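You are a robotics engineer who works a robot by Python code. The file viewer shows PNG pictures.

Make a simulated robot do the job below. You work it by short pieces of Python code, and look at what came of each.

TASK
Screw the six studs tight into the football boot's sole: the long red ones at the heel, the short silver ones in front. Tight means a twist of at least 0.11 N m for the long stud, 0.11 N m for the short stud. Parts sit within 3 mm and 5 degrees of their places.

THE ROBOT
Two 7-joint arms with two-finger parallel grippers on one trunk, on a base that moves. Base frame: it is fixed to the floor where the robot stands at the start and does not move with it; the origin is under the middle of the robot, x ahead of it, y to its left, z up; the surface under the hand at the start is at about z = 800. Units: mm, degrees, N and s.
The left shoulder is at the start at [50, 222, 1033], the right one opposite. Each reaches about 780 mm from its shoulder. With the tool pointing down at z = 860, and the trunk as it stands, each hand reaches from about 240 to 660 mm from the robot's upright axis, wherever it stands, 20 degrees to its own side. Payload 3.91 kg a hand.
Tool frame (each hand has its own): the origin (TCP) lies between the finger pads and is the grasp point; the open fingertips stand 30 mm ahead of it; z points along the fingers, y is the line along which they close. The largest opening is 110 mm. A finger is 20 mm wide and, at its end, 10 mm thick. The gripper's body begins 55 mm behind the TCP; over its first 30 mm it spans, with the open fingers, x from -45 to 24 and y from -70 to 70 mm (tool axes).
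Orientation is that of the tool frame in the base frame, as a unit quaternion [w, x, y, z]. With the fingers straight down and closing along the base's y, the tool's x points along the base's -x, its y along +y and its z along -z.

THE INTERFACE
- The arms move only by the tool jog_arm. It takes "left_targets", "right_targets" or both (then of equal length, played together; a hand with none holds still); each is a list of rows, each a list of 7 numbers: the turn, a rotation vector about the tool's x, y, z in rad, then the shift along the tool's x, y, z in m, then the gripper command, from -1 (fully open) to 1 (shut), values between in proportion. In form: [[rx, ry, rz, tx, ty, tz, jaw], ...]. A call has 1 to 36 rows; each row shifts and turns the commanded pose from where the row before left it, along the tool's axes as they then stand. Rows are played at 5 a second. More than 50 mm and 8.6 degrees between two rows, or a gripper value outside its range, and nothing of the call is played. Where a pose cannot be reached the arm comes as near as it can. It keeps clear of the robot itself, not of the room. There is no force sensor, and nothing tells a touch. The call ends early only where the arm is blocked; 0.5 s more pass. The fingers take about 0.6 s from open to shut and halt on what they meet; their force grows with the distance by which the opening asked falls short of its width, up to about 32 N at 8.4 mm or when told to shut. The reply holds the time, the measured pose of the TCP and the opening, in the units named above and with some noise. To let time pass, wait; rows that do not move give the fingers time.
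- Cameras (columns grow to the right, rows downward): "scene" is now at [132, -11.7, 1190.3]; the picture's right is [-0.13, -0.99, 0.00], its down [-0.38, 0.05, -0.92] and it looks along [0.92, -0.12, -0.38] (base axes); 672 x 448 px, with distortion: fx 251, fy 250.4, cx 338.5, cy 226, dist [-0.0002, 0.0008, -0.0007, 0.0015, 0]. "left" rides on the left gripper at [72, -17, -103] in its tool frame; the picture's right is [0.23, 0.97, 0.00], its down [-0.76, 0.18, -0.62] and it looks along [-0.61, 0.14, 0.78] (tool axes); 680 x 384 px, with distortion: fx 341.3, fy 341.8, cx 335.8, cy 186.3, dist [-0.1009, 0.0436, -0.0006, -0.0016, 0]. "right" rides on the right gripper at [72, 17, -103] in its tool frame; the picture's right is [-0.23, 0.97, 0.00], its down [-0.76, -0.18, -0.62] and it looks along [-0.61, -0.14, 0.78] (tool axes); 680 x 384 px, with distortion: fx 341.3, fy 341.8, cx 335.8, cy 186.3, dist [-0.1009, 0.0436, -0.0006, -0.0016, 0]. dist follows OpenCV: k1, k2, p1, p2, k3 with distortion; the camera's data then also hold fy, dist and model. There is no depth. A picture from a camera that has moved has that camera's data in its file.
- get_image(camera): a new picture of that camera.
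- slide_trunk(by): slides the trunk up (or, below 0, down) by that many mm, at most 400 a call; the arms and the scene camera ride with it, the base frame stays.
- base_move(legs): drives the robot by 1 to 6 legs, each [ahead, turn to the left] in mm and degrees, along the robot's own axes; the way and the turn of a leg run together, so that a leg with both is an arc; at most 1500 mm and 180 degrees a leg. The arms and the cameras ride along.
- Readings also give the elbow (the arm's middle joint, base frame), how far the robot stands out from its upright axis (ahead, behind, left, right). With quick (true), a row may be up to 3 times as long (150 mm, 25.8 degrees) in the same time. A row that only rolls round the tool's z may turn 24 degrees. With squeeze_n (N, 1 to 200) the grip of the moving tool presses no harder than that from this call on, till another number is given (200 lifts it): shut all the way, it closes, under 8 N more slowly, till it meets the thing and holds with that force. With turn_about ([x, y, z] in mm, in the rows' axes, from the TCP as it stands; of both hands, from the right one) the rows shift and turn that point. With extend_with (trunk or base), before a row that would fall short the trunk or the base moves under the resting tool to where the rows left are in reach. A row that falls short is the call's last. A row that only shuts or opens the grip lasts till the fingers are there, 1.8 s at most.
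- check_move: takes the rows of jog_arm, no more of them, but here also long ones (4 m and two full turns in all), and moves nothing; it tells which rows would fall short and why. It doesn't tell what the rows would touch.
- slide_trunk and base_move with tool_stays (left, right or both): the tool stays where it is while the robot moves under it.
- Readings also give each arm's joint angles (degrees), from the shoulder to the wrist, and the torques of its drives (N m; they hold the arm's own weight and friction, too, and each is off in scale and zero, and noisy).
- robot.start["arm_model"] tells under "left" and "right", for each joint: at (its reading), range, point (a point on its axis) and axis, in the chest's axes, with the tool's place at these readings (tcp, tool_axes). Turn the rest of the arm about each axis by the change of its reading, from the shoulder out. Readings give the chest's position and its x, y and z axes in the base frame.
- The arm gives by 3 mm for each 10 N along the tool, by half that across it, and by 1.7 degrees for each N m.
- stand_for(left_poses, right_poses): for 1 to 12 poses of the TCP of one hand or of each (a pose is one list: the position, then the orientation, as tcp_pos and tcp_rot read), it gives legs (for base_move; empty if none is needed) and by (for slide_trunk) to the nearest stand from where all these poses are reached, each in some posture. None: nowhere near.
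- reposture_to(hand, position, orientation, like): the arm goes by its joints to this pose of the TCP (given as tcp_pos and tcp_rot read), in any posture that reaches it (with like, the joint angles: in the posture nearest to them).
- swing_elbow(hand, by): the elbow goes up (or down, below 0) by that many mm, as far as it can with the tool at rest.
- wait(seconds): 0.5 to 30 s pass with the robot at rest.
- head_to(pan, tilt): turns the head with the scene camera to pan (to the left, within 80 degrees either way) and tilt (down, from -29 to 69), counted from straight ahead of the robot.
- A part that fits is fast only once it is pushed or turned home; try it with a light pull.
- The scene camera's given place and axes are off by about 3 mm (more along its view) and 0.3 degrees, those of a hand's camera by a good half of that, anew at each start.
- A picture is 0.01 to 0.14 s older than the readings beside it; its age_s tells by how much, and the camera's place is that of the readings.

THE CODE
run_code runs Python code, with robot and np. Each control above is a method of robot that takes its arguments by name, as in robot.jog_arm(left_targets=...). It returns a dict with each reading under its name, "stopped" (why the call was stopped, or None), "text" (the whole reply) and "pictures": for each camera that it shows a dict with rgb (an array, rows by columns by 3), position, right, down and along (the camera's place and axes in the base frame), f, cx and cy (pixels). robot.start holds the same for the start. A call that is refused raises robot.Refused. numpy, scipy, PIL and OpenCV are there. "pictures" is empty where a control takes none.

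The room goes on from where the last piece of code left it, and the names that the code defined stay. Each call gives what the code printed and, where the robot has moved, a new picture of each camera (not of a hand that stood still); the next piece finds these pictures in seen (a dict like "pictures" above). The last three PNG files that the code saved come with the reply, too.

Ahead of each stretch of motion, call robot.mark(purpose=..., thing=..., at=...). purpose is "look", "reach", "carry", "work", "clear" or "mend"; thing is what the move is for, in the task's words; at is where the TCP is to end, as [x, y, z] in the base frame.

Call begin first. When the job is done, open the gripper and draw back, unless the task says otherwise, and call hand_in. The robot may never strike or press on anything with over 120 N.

Request:
begin()

```text
The code runs in /workdir/runs/start0.
time: 0.0
left_tcp_pos: [463.6, 167.8, 1047.3]
left_tcp_rot: [0.0, 0.0, 1.0, 0.0]
left_grip_width: 110.2
left_joint angles: [106.5, 33.1, -75.1, 83.0, -78.0, 115.0, -125.5]
left_joint torques: [12.49, -0.09, 4.68, -1.92, 0.17, 0.28, 0.0]
left_elbow: [298.3, 371.3, 1113.1]
right_tcp_pos: [460.7, -192.7, 1041.2]
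right_tcp_rot: [0.001, 0.0, 1.0, 0.0]
right_grip_width: 109.9
right_joint angles: [105.3, 37.3, -74.5, 85.8, -78.6, 115.2, -127.2]
right_joint torques: [13.84, -0.33, 4.68, -1.69, 0.04, 0.14, -0.07]
right_elbow: [288.6, -386.2, 1102.6]
trunk travel left (down, up): [-275.0, 207.0]
robot x, y, heading: [-2.1, -4.6, -0.1]
stands out: [512.0, 293.0, 438.0, 457.0]
chest position: [-0.1, -0.9, 1032.2]
chest axes: [[1.0, 0.0, 0.0], [0.0, 1.0, 0.0], [0.0, 0.0, 1.0]]
head pan, tilt: [-7.3, 22.4]
at 0 s; pictures: scene, right, left
```

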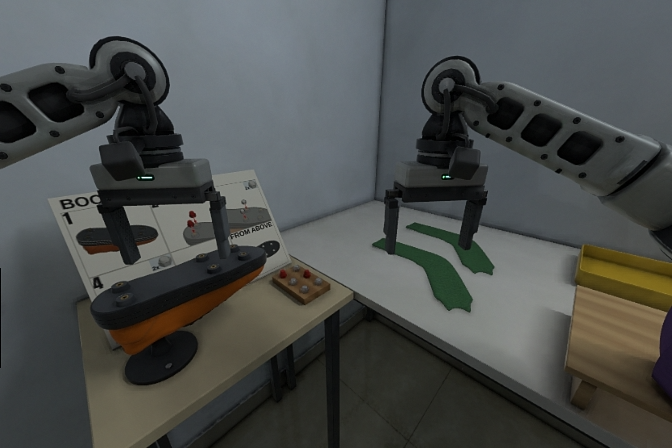

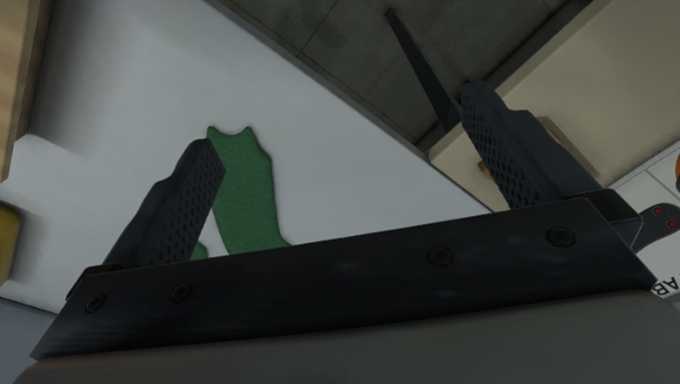

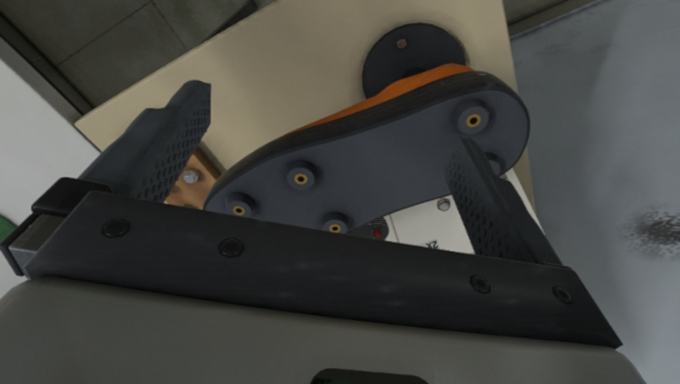

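```python
import numpy as np, cv2
from PIL import Image
print(robot.start.keys())
for k,v in robot.start.items():
    if k not in ('pictures','text'): print(k, v)
for c,p in robot.start['pictures'].items():
    print(c,{k:(v if k!='rgb' else v.shape) for k,v in p.items()})
def crop(p,box,s,name):
    im=Image.fromarray(p['rgb']).crop(box)
    im=im.resize((im.width*s,im.height*s),Image.LANCZOS); im.save(name)
crop(robot.start['pictures']['scene'],(40,160,360,400),4,'a.png')
```

```text
dict_keys(['stopped', 'text', 'time', 'left_tcp_pos', 'left_tcp_rot', 'left_grip_width', 'left_joint angles', 'left_joint torques', 'left_elbow', 'right_tcp_pos', 'right_tcp_rot', 'right_grip_width', 'right_joint angles', 'right_joint torques', 'right_elbow', 'trunk travel left (down, up)', 'robot x, y, heading', 'stands out', 'chest position', 'chest axes', 'head pan, tilt', 'pictures', 'arm_model'])
stopped None
time 0.0
left_tcp_pos [463.6, 167.8, 1047.3]
left_tcp_rot [0.0, 0.0, 1.0, 0.0]
left_grip_width 110.2
left_joint angles [106.5, 33.1, -75.1, 83.0, -78.0, 115.0, -125.5]
left_joint torques [12.49, -0.09, 4.68, -1.92, 0.17, 0.28, 0.0]
left_elbow [298.3, 371.3, 1113.1]
right_tcp_pos [460.7, -192.7, 1041.2]
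right_tcp_rot [0.001, 0.0, 1.0, 0.0]
right_grip_width 109.9
right_joint angles [105.3, 37.3, -74.5, 85.8, -78.6, 115.2, -127.2]
right_joint torques [13.84, -0.33, 4.68, -1.69, 0.04, 0.14, -0.07]
right_elbow [288.6, -386.2, 1102.6]
trunk travel left (down, up) [-275.0, 207.0]
robot x, y, heading [-2.1, -4.6, -0.1]
stands out [512.0, 293.0, 438.0, 457.0]
chest position [-0.1, -0.9, 1032.2]
chest axes [[1.0, 0.0, 0.0], [0.0, 1.0, 0.0], [0.0, 0.0, 1.0]]
head pan, tilt [-7.3, 22.4]
arm_model {'left': {'at': [106.53, 33.09, -75.09, 83.05, -78.0, 114.99, -125.51], 'range': [[-66.0, 170.0], [-23.0, 147.0], [-147.0, 147.0], [2.0, 144.0], [-164.0, 164.0], [-115.0, 115.0], [-172.0, 172.0]], 'point': [[50.0, 157.8, 0.0], [50.0, 222.2, 0.0], [121.7, 271.0, 21.3], [297.7, 368.5, 78.9], [361.1, 313.3, 121.6], [464.2, 168.9, 204.4], [464.2, 168.9, 149.4]], 'axis': [[0.0, -1.0, 0.0], [-0.2846, 0.0, 0.9587], [-0.8032, -0.5459, -0.2384], [0.4097, -0.2156, -0.8864], [-0.5265, 0.7376, -0.4228], [0.8138, 0.5811, 0.0003], [-0.0004, 0.0001, 1.0]], 'slides': [False, False, False, False, False, False, False], 'tcp': [464.3, 168.9, 14.4], 'tool_axes': [[-1.0, -0.0003, -0.0004], [-0.0003, 1.0, -0.0001], [0.0004, -0.0001, -1.0]]}, 'right': {'at': [105.3, 37.26, -74.55, 85.82, -78.56, 115.16, -127.2], 'range': [[-66.0, 170.0], [-23.0, 147.0], [-147.0, 147.0], [2.0, 144.0], [-164.0, 164.0], [-115.0, 115.0], [-172.0, 172.0]], 'point': [[50.0, -157.8, 0.0], [50.0, -222.2, 0.0], [118.5, -276.3, 18.8], [288.3, -387.1, 70.7], [353.3, -333.8, 113.5], [460.5, -192.6, 196.8], [460.5, -192.6, 141.8]], 'axis': [[0.0, -1.0, 0.0], [0.2639, 0.0, -0.9646], [0.7677, -0.6054, 0.21], [-0.4099, -0.2121, 0.8871], [0.5472, 0.721, 0.4252], [-0.7966, 0.6045, 0.0001], [0.0, 0.0001, -1.0]], 'slides': [False, False, False, False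, False, False, False], 'tcp': [460.5, -192.6, 6.8], 'tool_axes': [[-1.0, -0.0001, 0.0], [-0.0001, 1.0, 0.0001], [0.0, 0.0001, -1.0]]}}
scene {'position': array([ 132. ,  -11.7, 1190.3]), 'right': array([-0.1267, -0.9919,  0.    ]), 'down': array([-0.3783,  0.0483, -0.9244]), 'along': array([ 0.917 , -0.1172, -0.3814]), 'f': 251.0, 'cx': 338.5, 'cy': 226.0, 'fy': 250.4, 'dist': array([-0.0002,  0.0008, -0.0007,  0.0015,  0.    ]), 'model': 'radial', 'age_s': 0.052, 'rgb': (448, 672, 3)}
right {'position': array([ 388.2, -175.3, 1143.9]), 'right': array([ 0.2255,  0.9743, -0.0015]), 'down': array([ 0.7621, -0.1754,  0.6232]), 'along': array([ 0.6069, -0.1416, -0.7821]), 'f': 341.3, 'cx': 335.8, 'cy': 186.3, 'fy': 341.8, 'dist': array([-0.1009,  0.0436, -0.0006, -0.0016,  0.    ]), 'model': 'radial', 'age_s': 0.039, 'rgb': (384, 680, 3)}
left {'position': array([ 391.7,  152.4, 1149.7]), 'right': array([-2.265e-01,  9.740e-01, -3.000e-04]), 'down': array([0.7609, 0.1772, 0.6242]), 'along': array([ 0.6081,  0.1412, -0.7812]), 'f': 341.3, 'cx': 335.8, 'cy': 186.3, 'fy': 341.8, 'dist': array([-0.1009,  0.0436, -0.0006, -0.0016,  0.    ]), 'model': 'radial', 'age_s': 0.049, 'rgb': (384, 680, 3)}
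at 0 s; pictures: a.png
```

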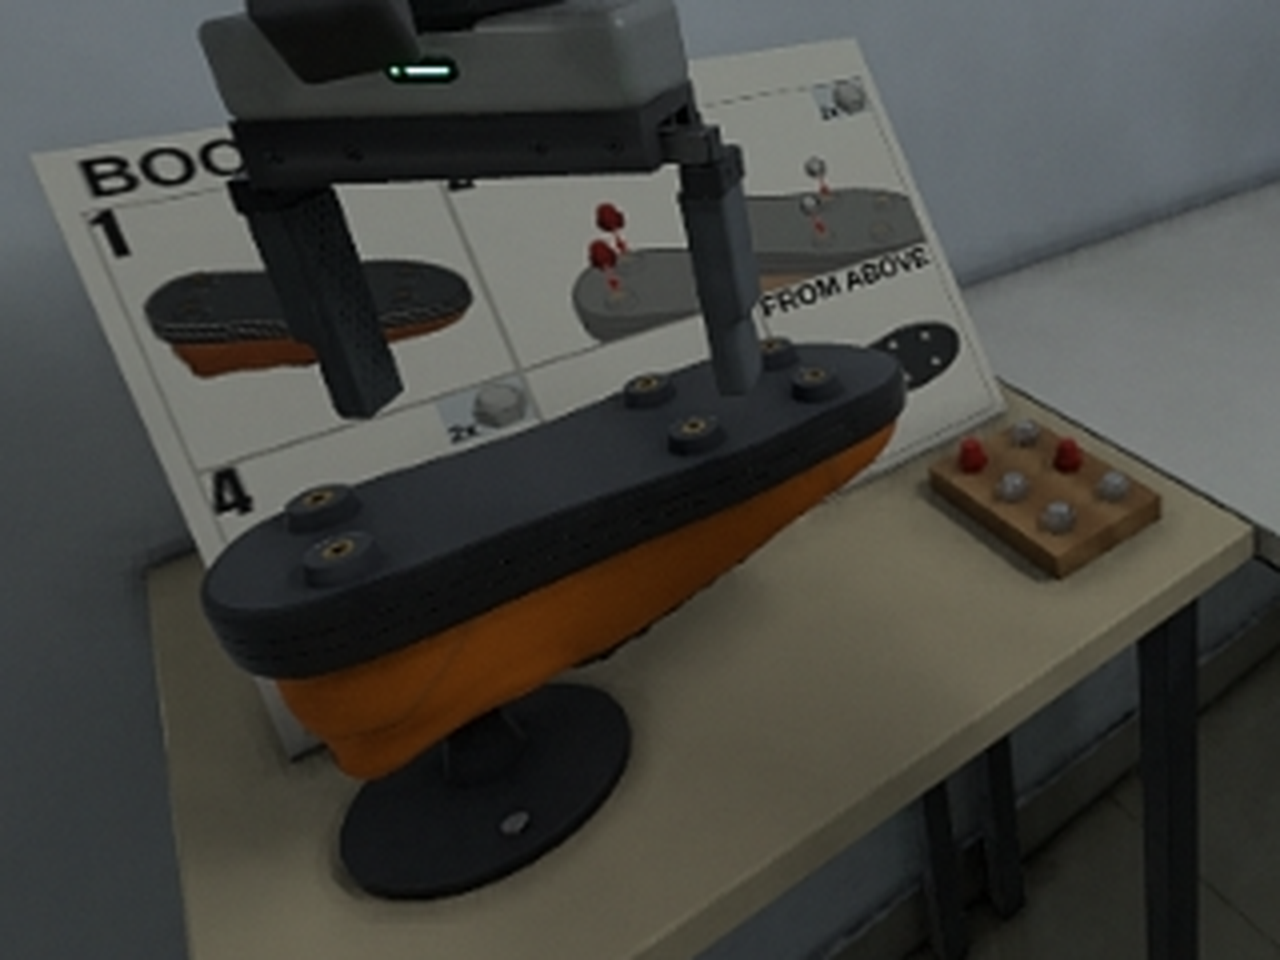

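```python
from scipy.spatial.transform import Rotation as Rot
from scipy.optimize import least_squares
def K(p): return np.array([[p['f'],0,p['cx']],[0,p.get('fy',p['f']),p['cy']],[0,0,1.]])
def Rc(p):
    M=np.array([p['right'],p['down'],p['along']],float).T
    u,s,vt=np.linalg.svd(M); return u@vt
def ray(p,uv):
    n=cv2.undistortPointsIter(np.array([[uv]],float),K(p),np.array(p['dist'],float),None,None,(3,100,1e-9))[0,0]
    d=Rc(p)@np.array([n[0],n[1],1]); return np.array(p['position'],float),d/np.linalg.norm(d)
def proj(p,X):
    X=np.atleast_2d(np.array(X,float)); c=(X-p['position'])@Rc(p)
    uv,_=cv2.projectPoints(c,np.zeros(3),np.zeros(3),K(p),np.array(p['dist'],float)); return uv[:,0]
def onz(p,uv,z):
    o,d=ray(p,uv); return o+d*(z-o[2])/d[2]
def tri(obs):
    A=np.zeros((3,3));b=np.zeros(3)
    rs=[ray(p,uv) for p,uv in obs]
    for o,d in rs:
        M=np.eye(3)-np.outer(d,d);A+=M;b+=M@o
    X=np.linalg.solve(A,b)
    return X,[float(np.linalg.norm(np.cross(X-o,d))) for o,d in rs]
def snap(cam,n=5):
    ps=[]
    for i in range(n):
        r=robot.get_image(camera=cam); ps.append(r['pictures'][cam])
    p=dict(ps[-1]); p['rgb']=np.mean([q['rgb'].astype(float) for q in ps],0).round().astype(np.uint8)
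    for k in ('position','right','down','along'): p[k]=np.mean([q[k] for q in ps],0)
    p['reading']={k:v for k,v in r.items() if k not in('pictures','text')}
    return p
def crop(p,box,s,name,gain=1.0,gamma=1.0,pts=None):
    a=p['rgb'].astype(float)/255
    a=np.clip((a*gain),0,1)**gamma
    im=Image.fromarray((a*255).astype(np.uint8)).crop(box)
    im=im.resize((im.width*s,im.height*s),Image.BICUBIC)
    a=np.array(im)
    if pts is not None:
        for u,v in pts:
            cv2.drawMarker(a,(int(round((u-box[0]+.5)*s-.5)),int(round((v-box[1]+.5)*s-.5))),(0,255,0),cv2.MARKER_CROSS,9,1)
    Image.fromarray(a).save(name)
S0=snap('scene');L0=snap('left')
print(S0['reading'])
crop(S0,(85,230,285,340),7,'a.png',1.5,0.8)
crop(L0,(160,60,560,260),3,'b.png',1.4,0.8)
crop(S0,(262,255,342,315),14,'c.png',1.5,0.8)
```

```text
{'stopped': None, 'taken': ''}
at 0 s; pictures: a.png, b.png, c.png
```

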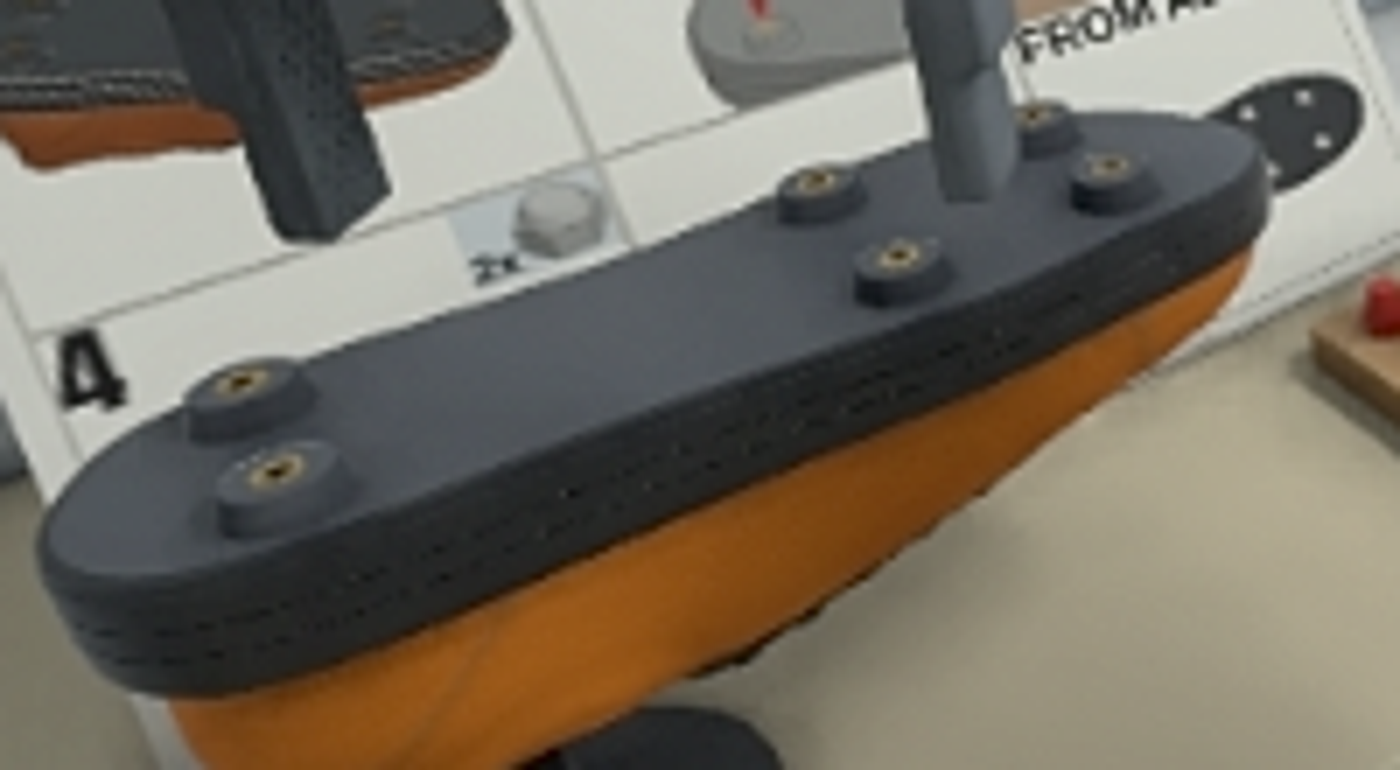

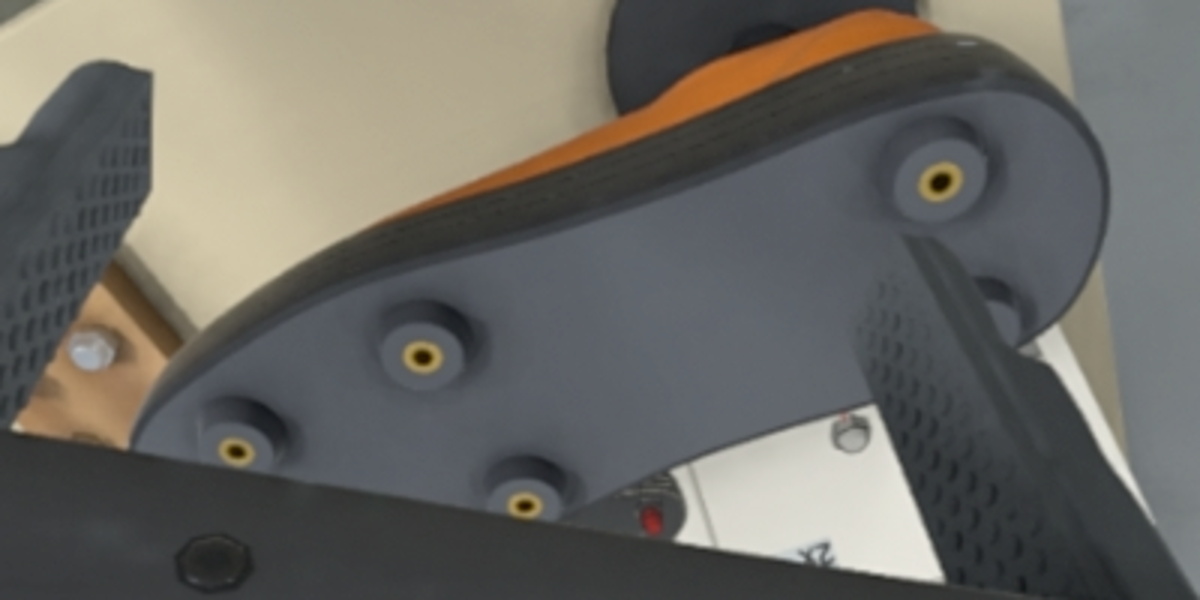

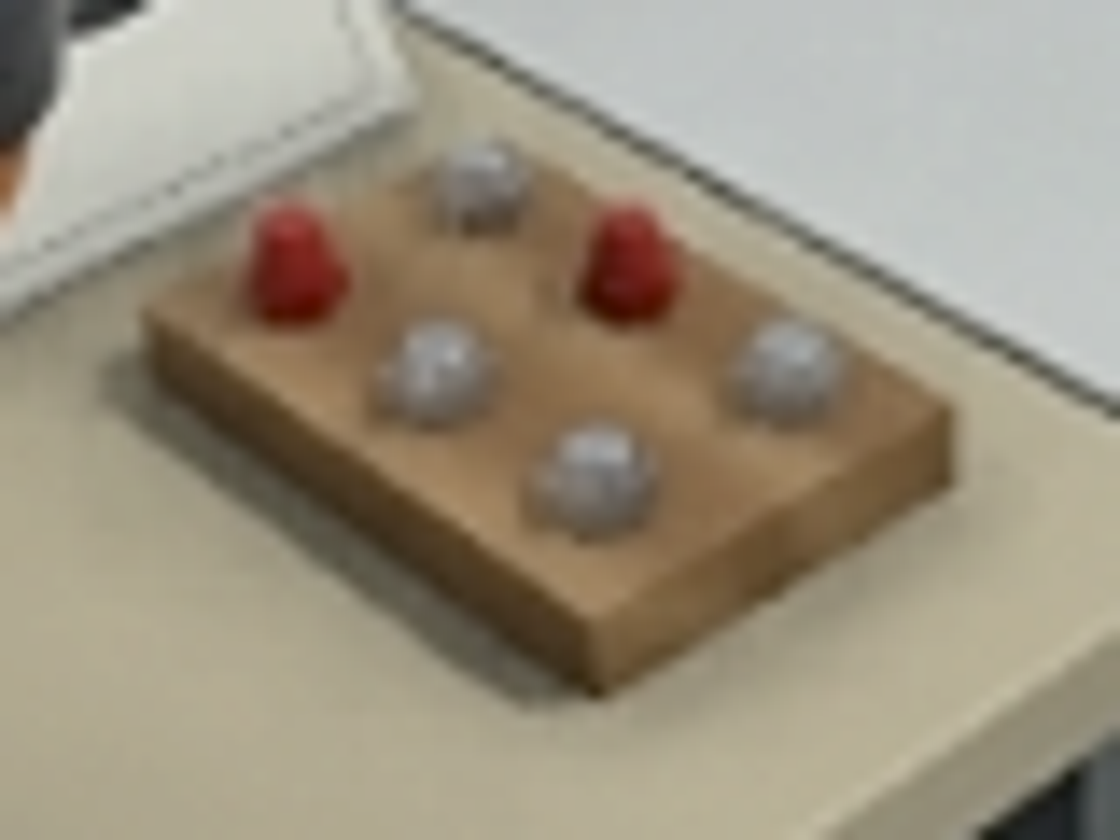

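```python
def uvc(box,s,xy): return (box[0]+(xy[0]+.5)/s-.5, box[1]+(xy[1]+.5)/s-.5)
np.set_printoptions(precision=2,suppress=True,linewidth=150)
sc={'H1':(277,471),'H2':(241,381),'M1':(899,255),'M2':(818,179),'T1':(1108,165),'T2':(1036,116)}
lf={'H1':(940,182),'M1':(422,357),'M2':(525,505),'T1':(236,452)}
sc={k:uvc((85,230),7,v) for k,v in sc.items()}; lf={k:uvc((160,60),3,v) for k,v in lf.items()}
P={}
for k in lf:
    X,e=tri([(S0,sc[k]),(L0,lf[k])]);P[k]=X;print(k,X,e)
z=np.mean([v[2] for v in P.values()])
for k in sc: print(k,onz(S0,sc[k],z))
st={'s1':(595,470),'s2':(440,365),'r1':(295,265),'s3':(790,365),'r2':(630,265),'s4':(482,180)}
st={k:uvc((262,255),14,v) for k,v in st.items()}
print(tri([(S0,st['s1']),(L0,uvc((160,60),3,(92,350)))]))
for k in st: print(k,onz(S0,st[k],822))
for xy in [(143,315),(598,620),(955,403),(598,695),(955,483)]:
    print(onz(S0,uvc((262,255),14,xy),815),onz(S0,uvc((262,255),14,xy),800))
for uv in [(353,292),(76,303),(49,198),(254,169),(291,262),(112,349)]:
    print(uv,onz(S0,uv,800))
crop(S0,(40,160,300,290),5,'a.png',1.4,0.9)
```

```text
H1 [471.17 263.52 952.36] [0.6507939158868385, 0.6507939158866601]
M1 [542.92 161.38 953.89] [0.16826845047890837, 0.16826845047898775]
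M2 [586.44 196.59 954.19] [0.10819992486675518, 0.10819992486657544]
T1 [584.39 118.89 954.45] [0.009392765042676384, 0.00939276504266318]
H1 [469.16 262.68 953.72]
H2 [504.81 291.66 953.72]
M1 [543.   161.58 953.72]
M2 [587.47 196.96 953.72]
T1 [585.81 119.3  953.72]
T2 [619.73 147.18 953.72]
(array([729.63,  10.94, 755.27]), [0.6509833609608884, 0.6509833609609147])
s1 [638.7    7.15 822.  ]
s2 [673.45  34.79 822.  ]
r1 [709.7   63.19 822.  ]
s3 [665.56 -27.7  822.  ]
r2 [701.79   0.53 822.  ]
s4 [735.69  29.06 822.  ]
[707.05  91.62 815.  ] [730.04  95.75 800.  ]
[607.48   7.06 815.  ] [626.48   7.81 800.  ]
[660.18 -56.89 815.  ] [681.29 -58.7  800.  ]
[588.89   7.1  815.  ] [607.15   7.85 800.  ]
[636.74 -54.65 815.  ] [656.91 -56.37 800.  ]
(353, 292) [ 637.66 -112.61  800.  ]
(76, 303) [677.85 538.02 800.  ]
(49, 198) [1680.53 1425.18  800.  ]
(254, 169) [2520.21  459.31  800.  ]
(291, 262) [804.61  47.28 800.  ]
(112, 349) [525.94 363.87 800.  ]
at 0 s; pictures: a.png
```

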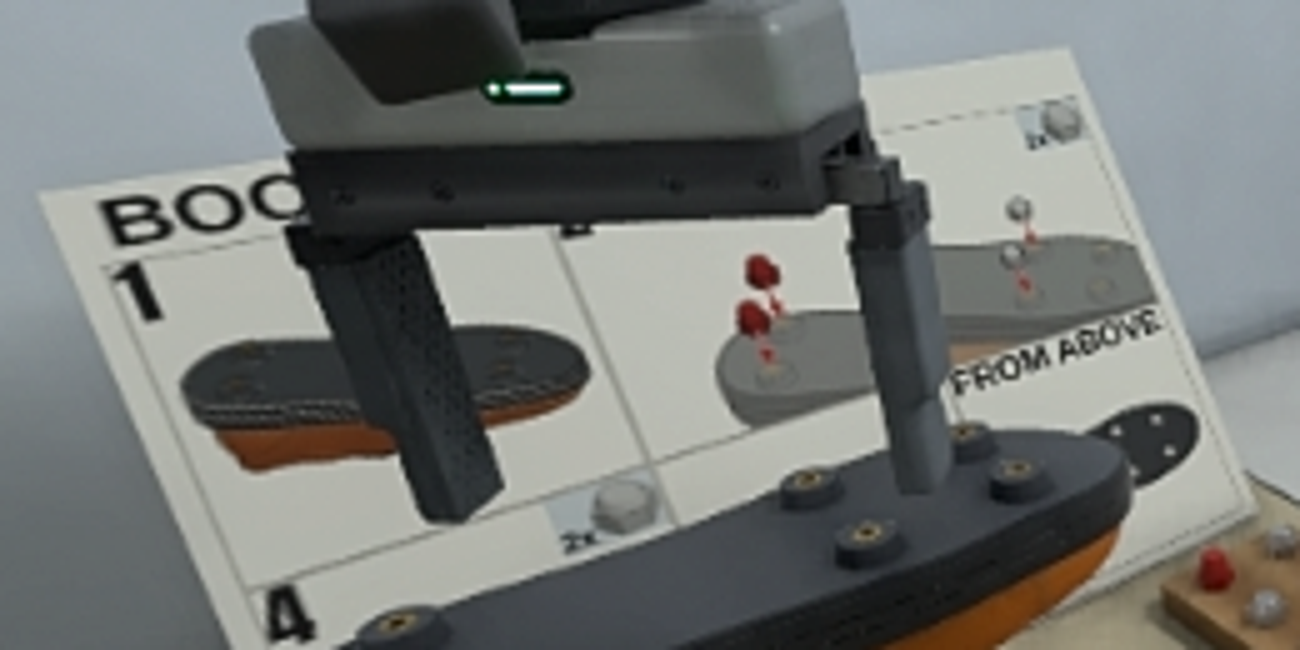

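```python
for k in st: print(k,tri([(S0,st[k]),(L0,uvc((160,60),3,(92,350)))]))
for uv in [(353,292),(140,440),(93,447),(76,303)]: print(uv,onz(S0,uv,800))
for uv in [(356,296),(500,365),(640,440)]: print(uv,onz(S0,uv,800),onz(S0,uv,750))
R0=snap('right')
print(tri([(S0,(353,292)),(R0,(429,152))]), tri([(S0,(353,292)),(L0,(75,123))]))
robot.mark(purpose="look",thing="boot's table and the floor before it",at=robot.start['left_tcp_pos'])
r=robot.head_to(pan=15,tilt=48)
print(r['text'])
```

```text
s1 (array([729.63,  10.94, 755.27]), [0.6509833609608884, 0.6509833609609147])
s2 (array([672.11,  35.02, 822.41]), [0.5329673920838833, 0.5329673920839083])
r1 (array([628.85,  53.09, 873.02]), [0.5570069645396731, 0.5570069645396669])
s3 (array([764.79, -15.5 , 735.4 ]), [21.44999797037457, 21.449997970374767])
r2 (array([700.97,  13.43, 807.16]), [18.155320906149722, 18.155320906149893])
s4 (array([654.9 ,  34.54, 858.34]), [15.261446540803107, 15.261446540803277])
(353, 292) [ 637.66 -112.61  800.  ]
(140, 440) [362.43 225.18 800.  ]
(93, 447) [361.75 281.15 800.  ]
(76, 303) [677.85 538.02 800.  ]
(356, 296) [ 621.37 -117.03  800.  ] [ 684.07 -130.53  750.  ]
(500, 365) [ 405.12 -328.83  800.  ] [ 440.11 -369.46  750.  ]
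(640, 440) [ 280.3  -431.85  800.  ] [ 299.3  -485.67  750.  ]
(array([ 630.13, -114.03,  802.66]), [3.5920912653476655, 3.5920912653477264]) (array([ 646.28, -114.08,  792.76]), [0.5570255330931513, 0.5570255330931666])
time: 1.3
left_tcp_pos: [463.6, 167.8, 1047.3]
left_tcp_rot: [0.0, 0.0, 1.0, 0.0]
left_grip_width: 110.2
left_joint angles: [106.5, 33.1, -75.1, 83.0, -78.0, 115.0, -125.5]
left_joint torques: [12.78, -0.33, 4.62, -2.0, 0.17, 0.24, -0.02]
left_elbow: [298.3, 371.3, 1113.1]
right_tcp_pos: [460.7, -192.7, 1041.2]
right_tcp_rot: [0.001, 0.0, 1.0, 0.0]
right_grip_width: 109.9
right_joint angles: [105.3, 37.3, -74.5, 85.8, -78.6, 115.2, -127.2]
right_joint torques: [13.75, -0.03, 4.58, -1.68, 0.01, 0.08, -0.11]
right_elbow: [288.6, -386.2, 1102.6]
trunk travel left (down, up): [-275.0, 207.0]
robot x, y, heading: [-2.1, -4.6, -0.1]
stands out: [512.0, 293.0, 438.0, 457.0]
chest position: [-0.1, -0.9, 1032.2]
chest axes: [[1.0, 0.0, 0.0], [0.0, 1.0, 0.0], [0.0, 0.0, 1.0]]
head pan, tilt: [15.0, 48.0]
at 1 s; pictures: scene
```

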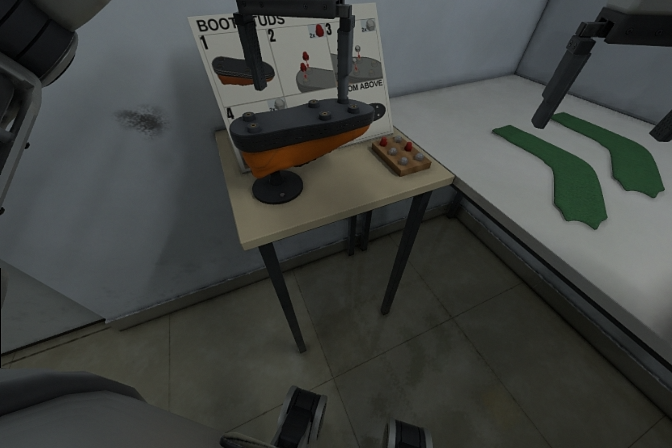

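```python
S1=snap('scene')
print(S1['position'],S1['along'])
for n,uv,z in [('cornerL',(243,244),800),('cornerR',(455,177),800),('legL',(302,352),0),('legR',(384,315),0),('wheelL',(305,388),100),('wheelR',(408,420),100),('white corner foot',(452,215),0),('white foot',(670,445),0),('wall',(110,328),0),('wall2',(350,250),0)]:
    print(n,onz(S1,uv,z))
print('sheet TL',tri([(S0,(47.5,198)),(S1,(187,17))]))
print('sheet TR',tri([(S0,(254,169)),(S1,(380,3))]))
print('sheet BR',tri([(S0,(291,262)),(S1,(393,127))]))
print('sheet BL',tri([(S0,(112,349)),(S1,(242,173))]))
crop(S1,(180,0,460,210),5,'a.png',1.4,0.9)
crop(S1,(200,300,500,448),4,'b.png',1.8,0.7)
```

```text
[ 116.1   20.4 1151.3] [ 0.65  0.17 -0.74]
cornerL [336.11 254.43 800.  ]
cornerR [ 635.47 -115.3   800.  ]
legL [378.72 251.75   0.  ]
legR [629.6  -62.02   0.  ]
wheelL [246.52 179.5  100.  ]
wheelR [ 250.03 -181.68  100.  ]
white corner foot [1396.5 -389.9    0. ]
white foot [  428.36 -1071.99     0.  ]
wall [ 247.21 1126.97    0.  ]
wall2 [956.05 177.68   0.  ]
sheet TL (array([ 643.53,  465.28, 1061.4 ]), [0.09277514775308994, 0.09277514775293912])
sheet TR (array([ 820.71,  121.55, 1074.85]), [3.8743024900581013, 3.874302490057916])
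sheet BR (array([675.69,  39.44, 877.01]), [4.012602789968888, 4.012602789968856])
sheet BL (array([534.57, 371.67, 791.13]), [0.5318021718515317, 0.53180217185156])
at 1 s; pictures: a.png, b.png
```

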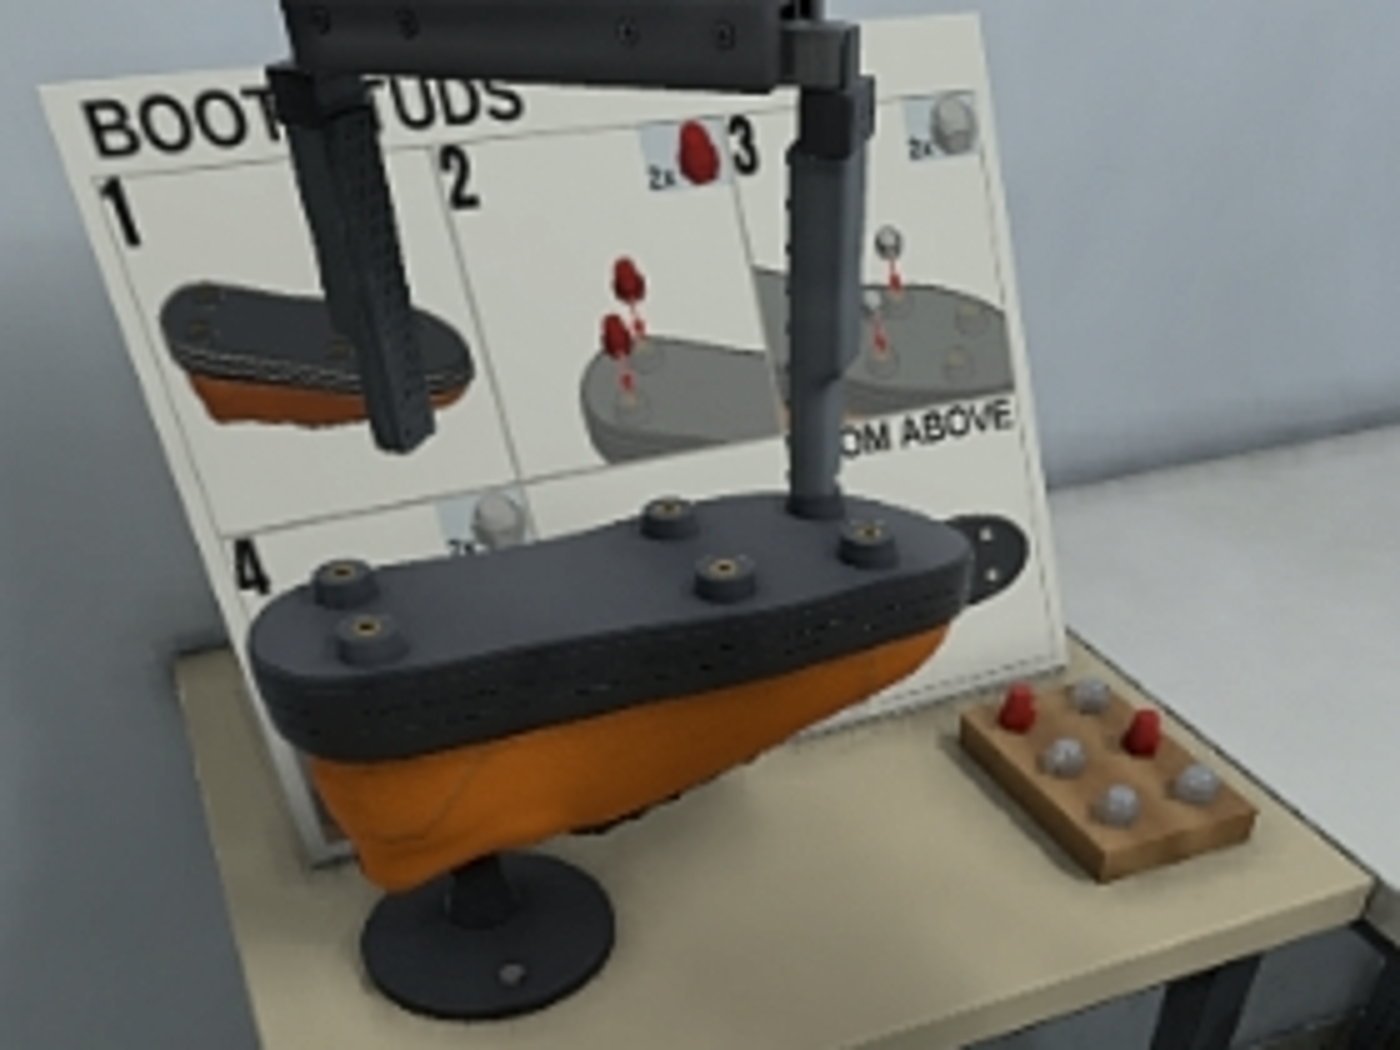

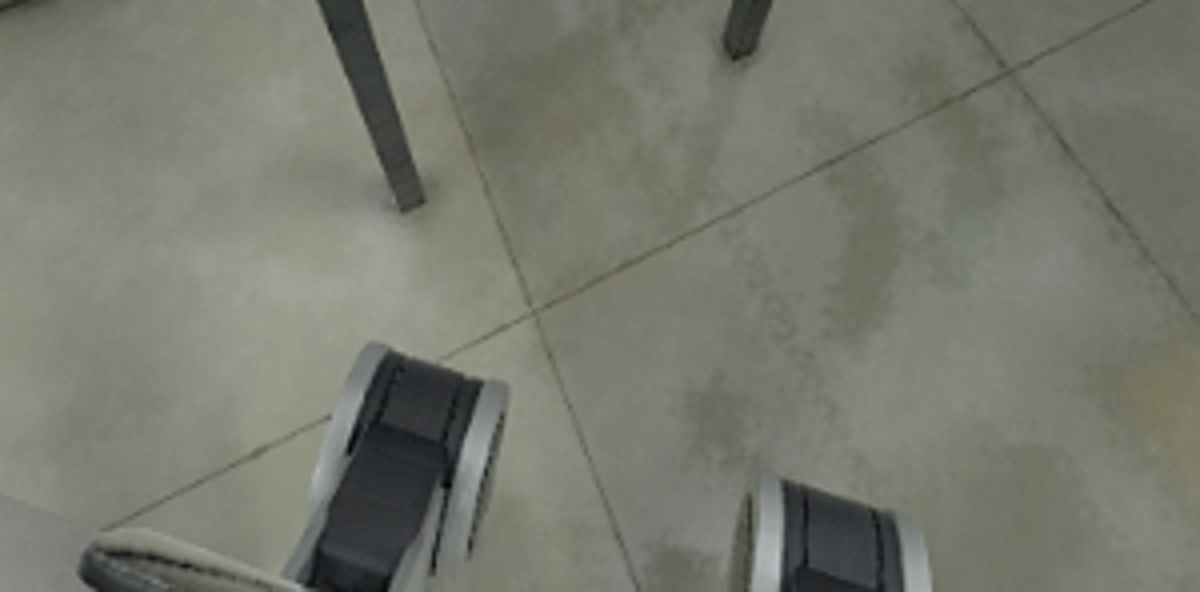

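```python
AM=robot.start['arm_model']['right']
def fk(q,m=AM):
    R=np.eye(3);t=np.zeros(3);pts=[]
    for i in range(7):
        p=np.array(m['point'][i]);a=np.array(m['axis'][i]);a=a/np.linalg.norm(a)
        pts.append(R@p+t)
        Ri=Rot.from_rotvec(a*np.radians(q[i]-m['at'][i])).as_matrix()
        t=R@(p-Ri@p)+t;R=R@Ri
    return R@np.array(m['tcp'])+t,R@np.array(m['tool_axes']).T,pts
def Rb(b):  # tool down, camera (tool x) at bearing b (deg, base frame)
    c,s=np.cos(np.radians(b)),np.sin(np.radians(b))
    x=np.array([c,s,0]);z=np.array([0,0,-1.]);return np.array([x,np.cross(z,x),z]).T
def quat(R):
    q=Rot.from_matrix(R).as_quat();return [q[3],q[0],q[1],q[2]]
def ik(pos,R,q0,elz=None):
    rg=np.array(AM['range'])
    def f(q):
        p,Rq,pts=fk(q)
        r=list(p-pos)+list(300*Rot.from_matrix(Rq@R.T).as_rotvec())+list(0.01*(q-q0)[:6])
        if elz is not None: r.append(0.05*(pts[3][2]-elz))
        return r
    s=least_squares(f,np.clip(q0,rg[:,0]+.1,rg[:,1]-.1),bounds=(rg[:,0],rg[:,1]))
    return s.x,np.linalg.norm(s.fun[:6]),fk(s.x)[2][3]
SK={k:onz(S0,sc[k],953.7) for k in sc}; ST={k:onz(S0,st[k],822) for k in st}
print(robot.stand_for(right_poses=[list(SK[k]+[0,0,35])+quat(Rb(190)) for k in ('H1','H2','T2')]+[list(ST[k]+[0,0,25])+quat(Rb(190)) for k in ('s4','s3','r1')]))
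for base,hd,tz in [((65,19),38,1033),((65,19),38,1083),((80,25),38,1083)]:
    Rh=Rot.from_euler('z',hd,degrees=True).as_matrix()
    print(base,hd,tz)
    for n,X in [(k,SK[k]+[0,0,55]) for k in ('H1','H2','M1','T2')]+[(k,ST[k]+[0,0,25]) for k in ('s4','s3','r1')]:
        x=Rh.T@(X-[base[0],base[1],tz])
        q,e,el=ik(x,Rb(150),np.array(AM['at']))
        print(n,x.round(),q.round(),round(e,1),el.round())
```

```text
{'stopped': None, 'text': 'legs: [[75.0, 0.0], [0.0, 60.0]]\nby: 0.0', 'legs': [[75.0, 0.0], [0.0, 60.0]], 'by': 0.0, 'pictures': {}}
(65, 19) 38 1033
H1 [469. -57. -24.] [103.  17. -77.  78. -81. 109. -86.] 0.0 [ 332. -292.   69.]
H2 [514. -56. -24.] [104.  12. -79.  63. -84. 108. -97.] 0.0 [ 336. -263.   73.]
M1 [ 464. -182.  -24.] [102.  37. -76.  88. -80. 112. -96.] 0.0 [ 292. -387.   57.]
T2 [ 516. -241.  -24.] [ 103.   37.  -78.   73.  -86.  111. -113.] 0.0 [ 291. -387.   59.]
s4 [ 535. -405. -186.] [  87.   52.  -84.   64.  -93.   93. -138.] 0.0 [ 249. -444.   -8.]
s3 [ 444. -407. -186.] [  87.   70.  -85.   92.  -91.   92. -128.] 0.0 [ 170. -495.   -5.]
r1 [ 535. -362. -186.] [  87.   50.  -84.   69.  -93.   93. -131.] 0.0 [ 257. -437.   -9.]
(65, 19) 38 1083
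H1 [469. -57. -74.] [ 98.  19. -79.  83. -84. 104. -85.] 0.0 [ 334. -302.   42.]
H2 [514. -56. -74.] [ 98.  14. -81.  68. -86. 104. -94.] 0.0 [ 340. -275.   46.]
M1 [ 464. -182.  -74.] [ 97.  40. -78.  93. -84. 106. -95.] 0.0 [ 290. -396.   33.]
T2 [ 516. -241.  -74.] [  98.   40.  -80.   78.  -87.  106. -111.] 0.0 [ 288. -398.   35.]
s4 [ 535. -405. -236.] [  82.   51.  -85.   63.  -94.   86. -138.] 0.0 [ 249. -443.  -26.]
s3 [ 444. -407. -236.] [  82.   70.  -88.   91.  -93.   84. -128.] 0.0 [ 171. -494.  -17.]
r1 [ 535. -362. -236.] [  82.   49.  -85.   68.  -94.   87. -131.] 0.0 [ 257. -436.  -28.]
(80, 25) 38 1083
H1 [453. -52. -74.] [ 98.  20. -78.  87. -83. 104. -81.] 0.0 [ 334. -305.   42.]
H2 [499. -51. -74.] [ 98.  15. -80.  73. -86. 104. -91.] 0.0 [ 339. -281.   45.]
M1 [ 449. -177.  -74.] [ 97.  41. -77.  97. -83. 106. -92.] 0.0 [ 287. -401.   32.]
T2 [ 501. -236.  -74.] [  97.   42.  -79.   83.  -86.  106. -108.] 0.0 [ 282. -406.   34.]
s4 [ 519. -400. -236.] [  82.   55.  -85.   69.  -94.   86. -135.] 0.0 [ 236. -454.  -26.]
s3 [ 429. -402. -236.] [  82.   72.  -89.   96.  -93.   84. -126.] 0.0 [ 159. -499.  -15.]
r1 [ 520. -358. -236.] [  82.   52.  -85.   74.  -94.   87. -128.] 0.0 [ 245. -446.  -27.]
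at 1 s; pictures: scene
```

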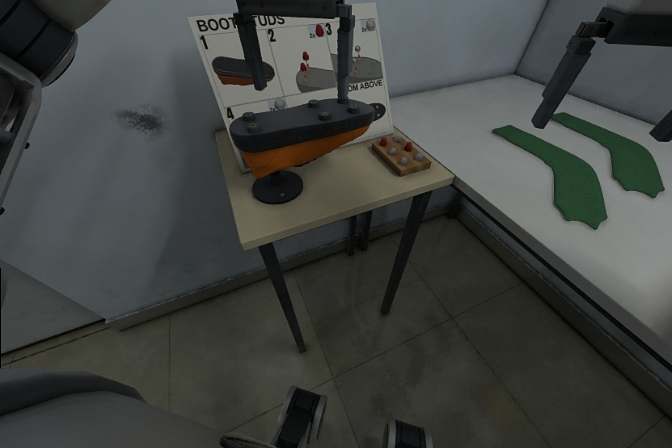

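```python
robot.mark(purpose="reach",thing="studs and boot (stand square to the table)",at=[551,156,1041])
r=robot.base_move(legs=[[75,38]])
print(r['text'])
r=robot.head_to(pan=-22,tilt=30)
print(r['text'])
last=r
```

```text
time: 3.6
left_tcp_pos: [337.7, 440.3, 1047.3]
left_tcp_rot: [0.0, -0.32, 0.948, 0.0]
left_grip_width: 110.2
left_joint angles: [106.5, 33.1, -75.1, 83.0, -78.0, 115.0, -125.5]
left_joint torques: [13.1, 0.28, 4.64, -1.65, 0.24, 0.35, 0.05]
left_elbow: [82.7, 494.0, 1112.1]
right_tcp_pos: [552.7, 148.9, 1040.2]
right_tcp_rot: [-0.001, -0.32, 0.947, 0.0]
right_grip_width: 109.9
right_joint angles: [105.3, 37.2, -74.5, 85.8, -78.6, 115.2, -127.2]
right_joint torques: [13.44, 0.09, 4.78, -1.31, 0.01, 0.04, -0.08]
right_elbow: [533.4, -108.8, 1102.5]
trunk travel left (down, up): [-275.0, 207.0]
robot x, y, heading: [69.0, 22.2, 37.6]
stands out: [512.0, 293.0, 438.0, 457.0]
chest position: [70.0, 23.9, 1032.9]
chest axes: [[0.7958, 0.6055, -0.0001], [-0.6055, 0.7958, -0.0001], [0.0001, 0.0001, 1.0]]
head pan, tilt: [15.0, 48.0]
time: 5.0
left_tcp_pos: [337.4, 440.4, 1047.3]
left_tcp_rot: [0.0, -0.32, 0.948, 0.0]
left_grip_width: 110.2
left_joint angles: [106.5, 33.1, -75.1, 83.0, -78.0, 115.0, -125.5]
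left_joint torques: [12.76, -0.3, 4.56, -1.99, 0.13, 0.25, 0.01]
left_elbow: [82.7, 494.0, 1112.1]
right_tcp_pos: [552.8, 149.0, 1040.2]
right_tcp_rot: [-0.001, -0.32, 0.947, 0.0]
right_grip_width: 109.9
right_joint angles: [105.3, 37.2, -74.5, 85.8, -78.6, 115.2, -127.2]
right_joint torques: [14.01, -0.73, 4.7, -1.58, -0.02, 0.14, -0.11]
right_elbow: [533.4, -108.8, 1102.5]
trunk travel left (down, up): [-275.0, 207.0]
robot x, y, heading: [69.1, 22.2, 37.6]
stands out: [512.0, 293.0, 438.0, 457.0]
chest position: [70.0, 23.8, 1032.9]
chest axes: [[0.7955, 0.6059, 0.0], [-0.6059, 0.7955, 0.0], [0.0, 0.0, 1.0]]
head pan, tilt: [-21.9, 30.0]
at 5 s; pictures: scene, right, left
```

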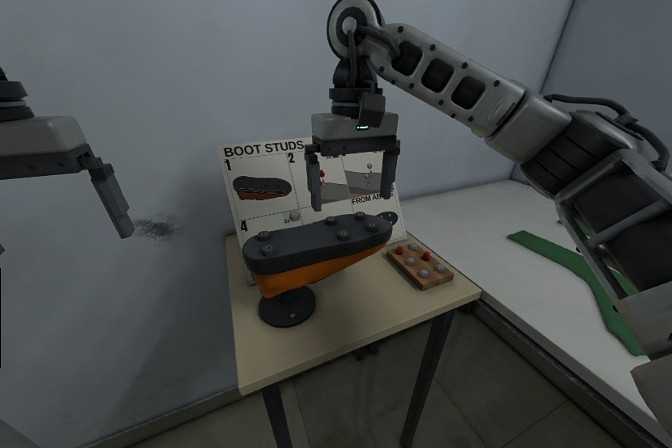

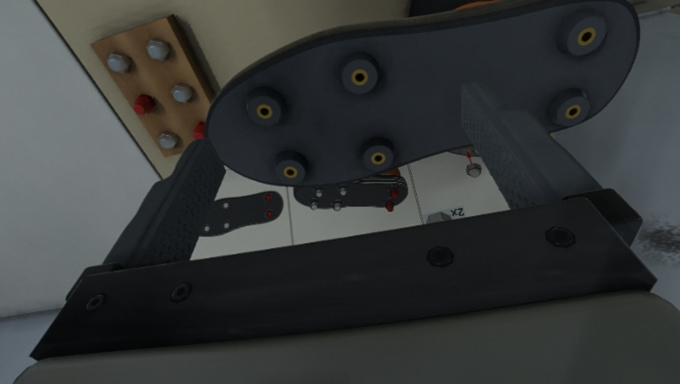

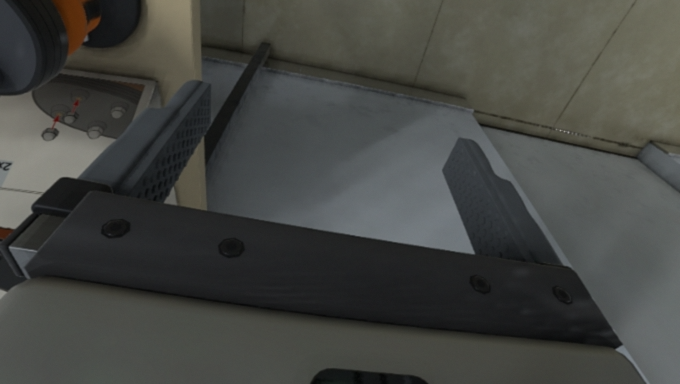

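```python
S2=snap('scene',6);R1=snap('right',6)
def find_sock(p,guess,rad=12):
    # ellipse centre of the brass ring
    u0,v0=int(round(guess[0])),int(round(guess[1]))
    x0,y0=max(u0-rad,0),max(v0-rad,0)
    a=p['rgb'][y0:v0+rad+1,x0:u0+rad+1].astype(np.float32)
    s=8
    w=(a[...,0]+a[...,1])/2-a[...,2]
    w=cv2.resize(w,None,fx=s,fy=s,interpolation=cv2.INTER_CUBIC)
    th=(np.percentile(w,99)+np.percentile(w,20))/2
    cs,_=cv2.findContours((w>th).astype(np.uint8),cv2.RETR_EXTERNAL,cv2.CHAIN_APPROX_NONE)
    c=max(cs,key=cv2.contourArea)
    (x,y),(A,B),an=cv2.fitEllipse(c)
    return np.array([x0+(x+.5)/s-.5,y0+(y+.5)/s-.5]),(A/s,B/s)
O_R1={}
for k in SK:
    g=proj(R1,SK[k])[0]; uv,ax=find_sock(R1,g,16);O_R1[k]=uv
    X=onz(R1,uv,953.7)
    print(k,g,uv,np.round(ax,1),X, 'dia',ax[1]*np.dot(X-R1['position'],R1['along'])/341)
crop(R1,(80,5,230,175),7,'a.png',1.8,0.8)
crop(S2,(235,195,465,300),6,'b.png',1.6,0.8)
crop(R1,(190,140,500,250),4,'c.png',1.8,0.9)
```

```text
H1 [586.84  33.96] [586.03  36.13] [13.8 20.8] [470.2  263.21 953.7 ] dia 10.852640399217554
H2 [573.94 108.64] [572.59 111.25] [11.3 17. ] [506.53 292.31 953.7 ] dia 10.232718853892063
M1 [362.83  75.97] [359.23  76.85] [15.9 16.4] [544.36 159.94 953.7 ] dia 9.278308616747678
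M2 [380.12 156.36] [377.77 157.94] [11.7 14.3] [589.27 196.14 953.7 ] dia 9.592742060559525
T1 [269.28 110.83] [264.04 111.03] [13.7 15.9] [587.27 116.39 953.7 ] dia 9.614328267038717
T2 [293.42 167.43] [289.99 171.78] [11.1 13.9] [624.21 146.27 953.7 ] dia 9.604032538198126
at 5 s; pictures: a.png, b.png, c.png
```

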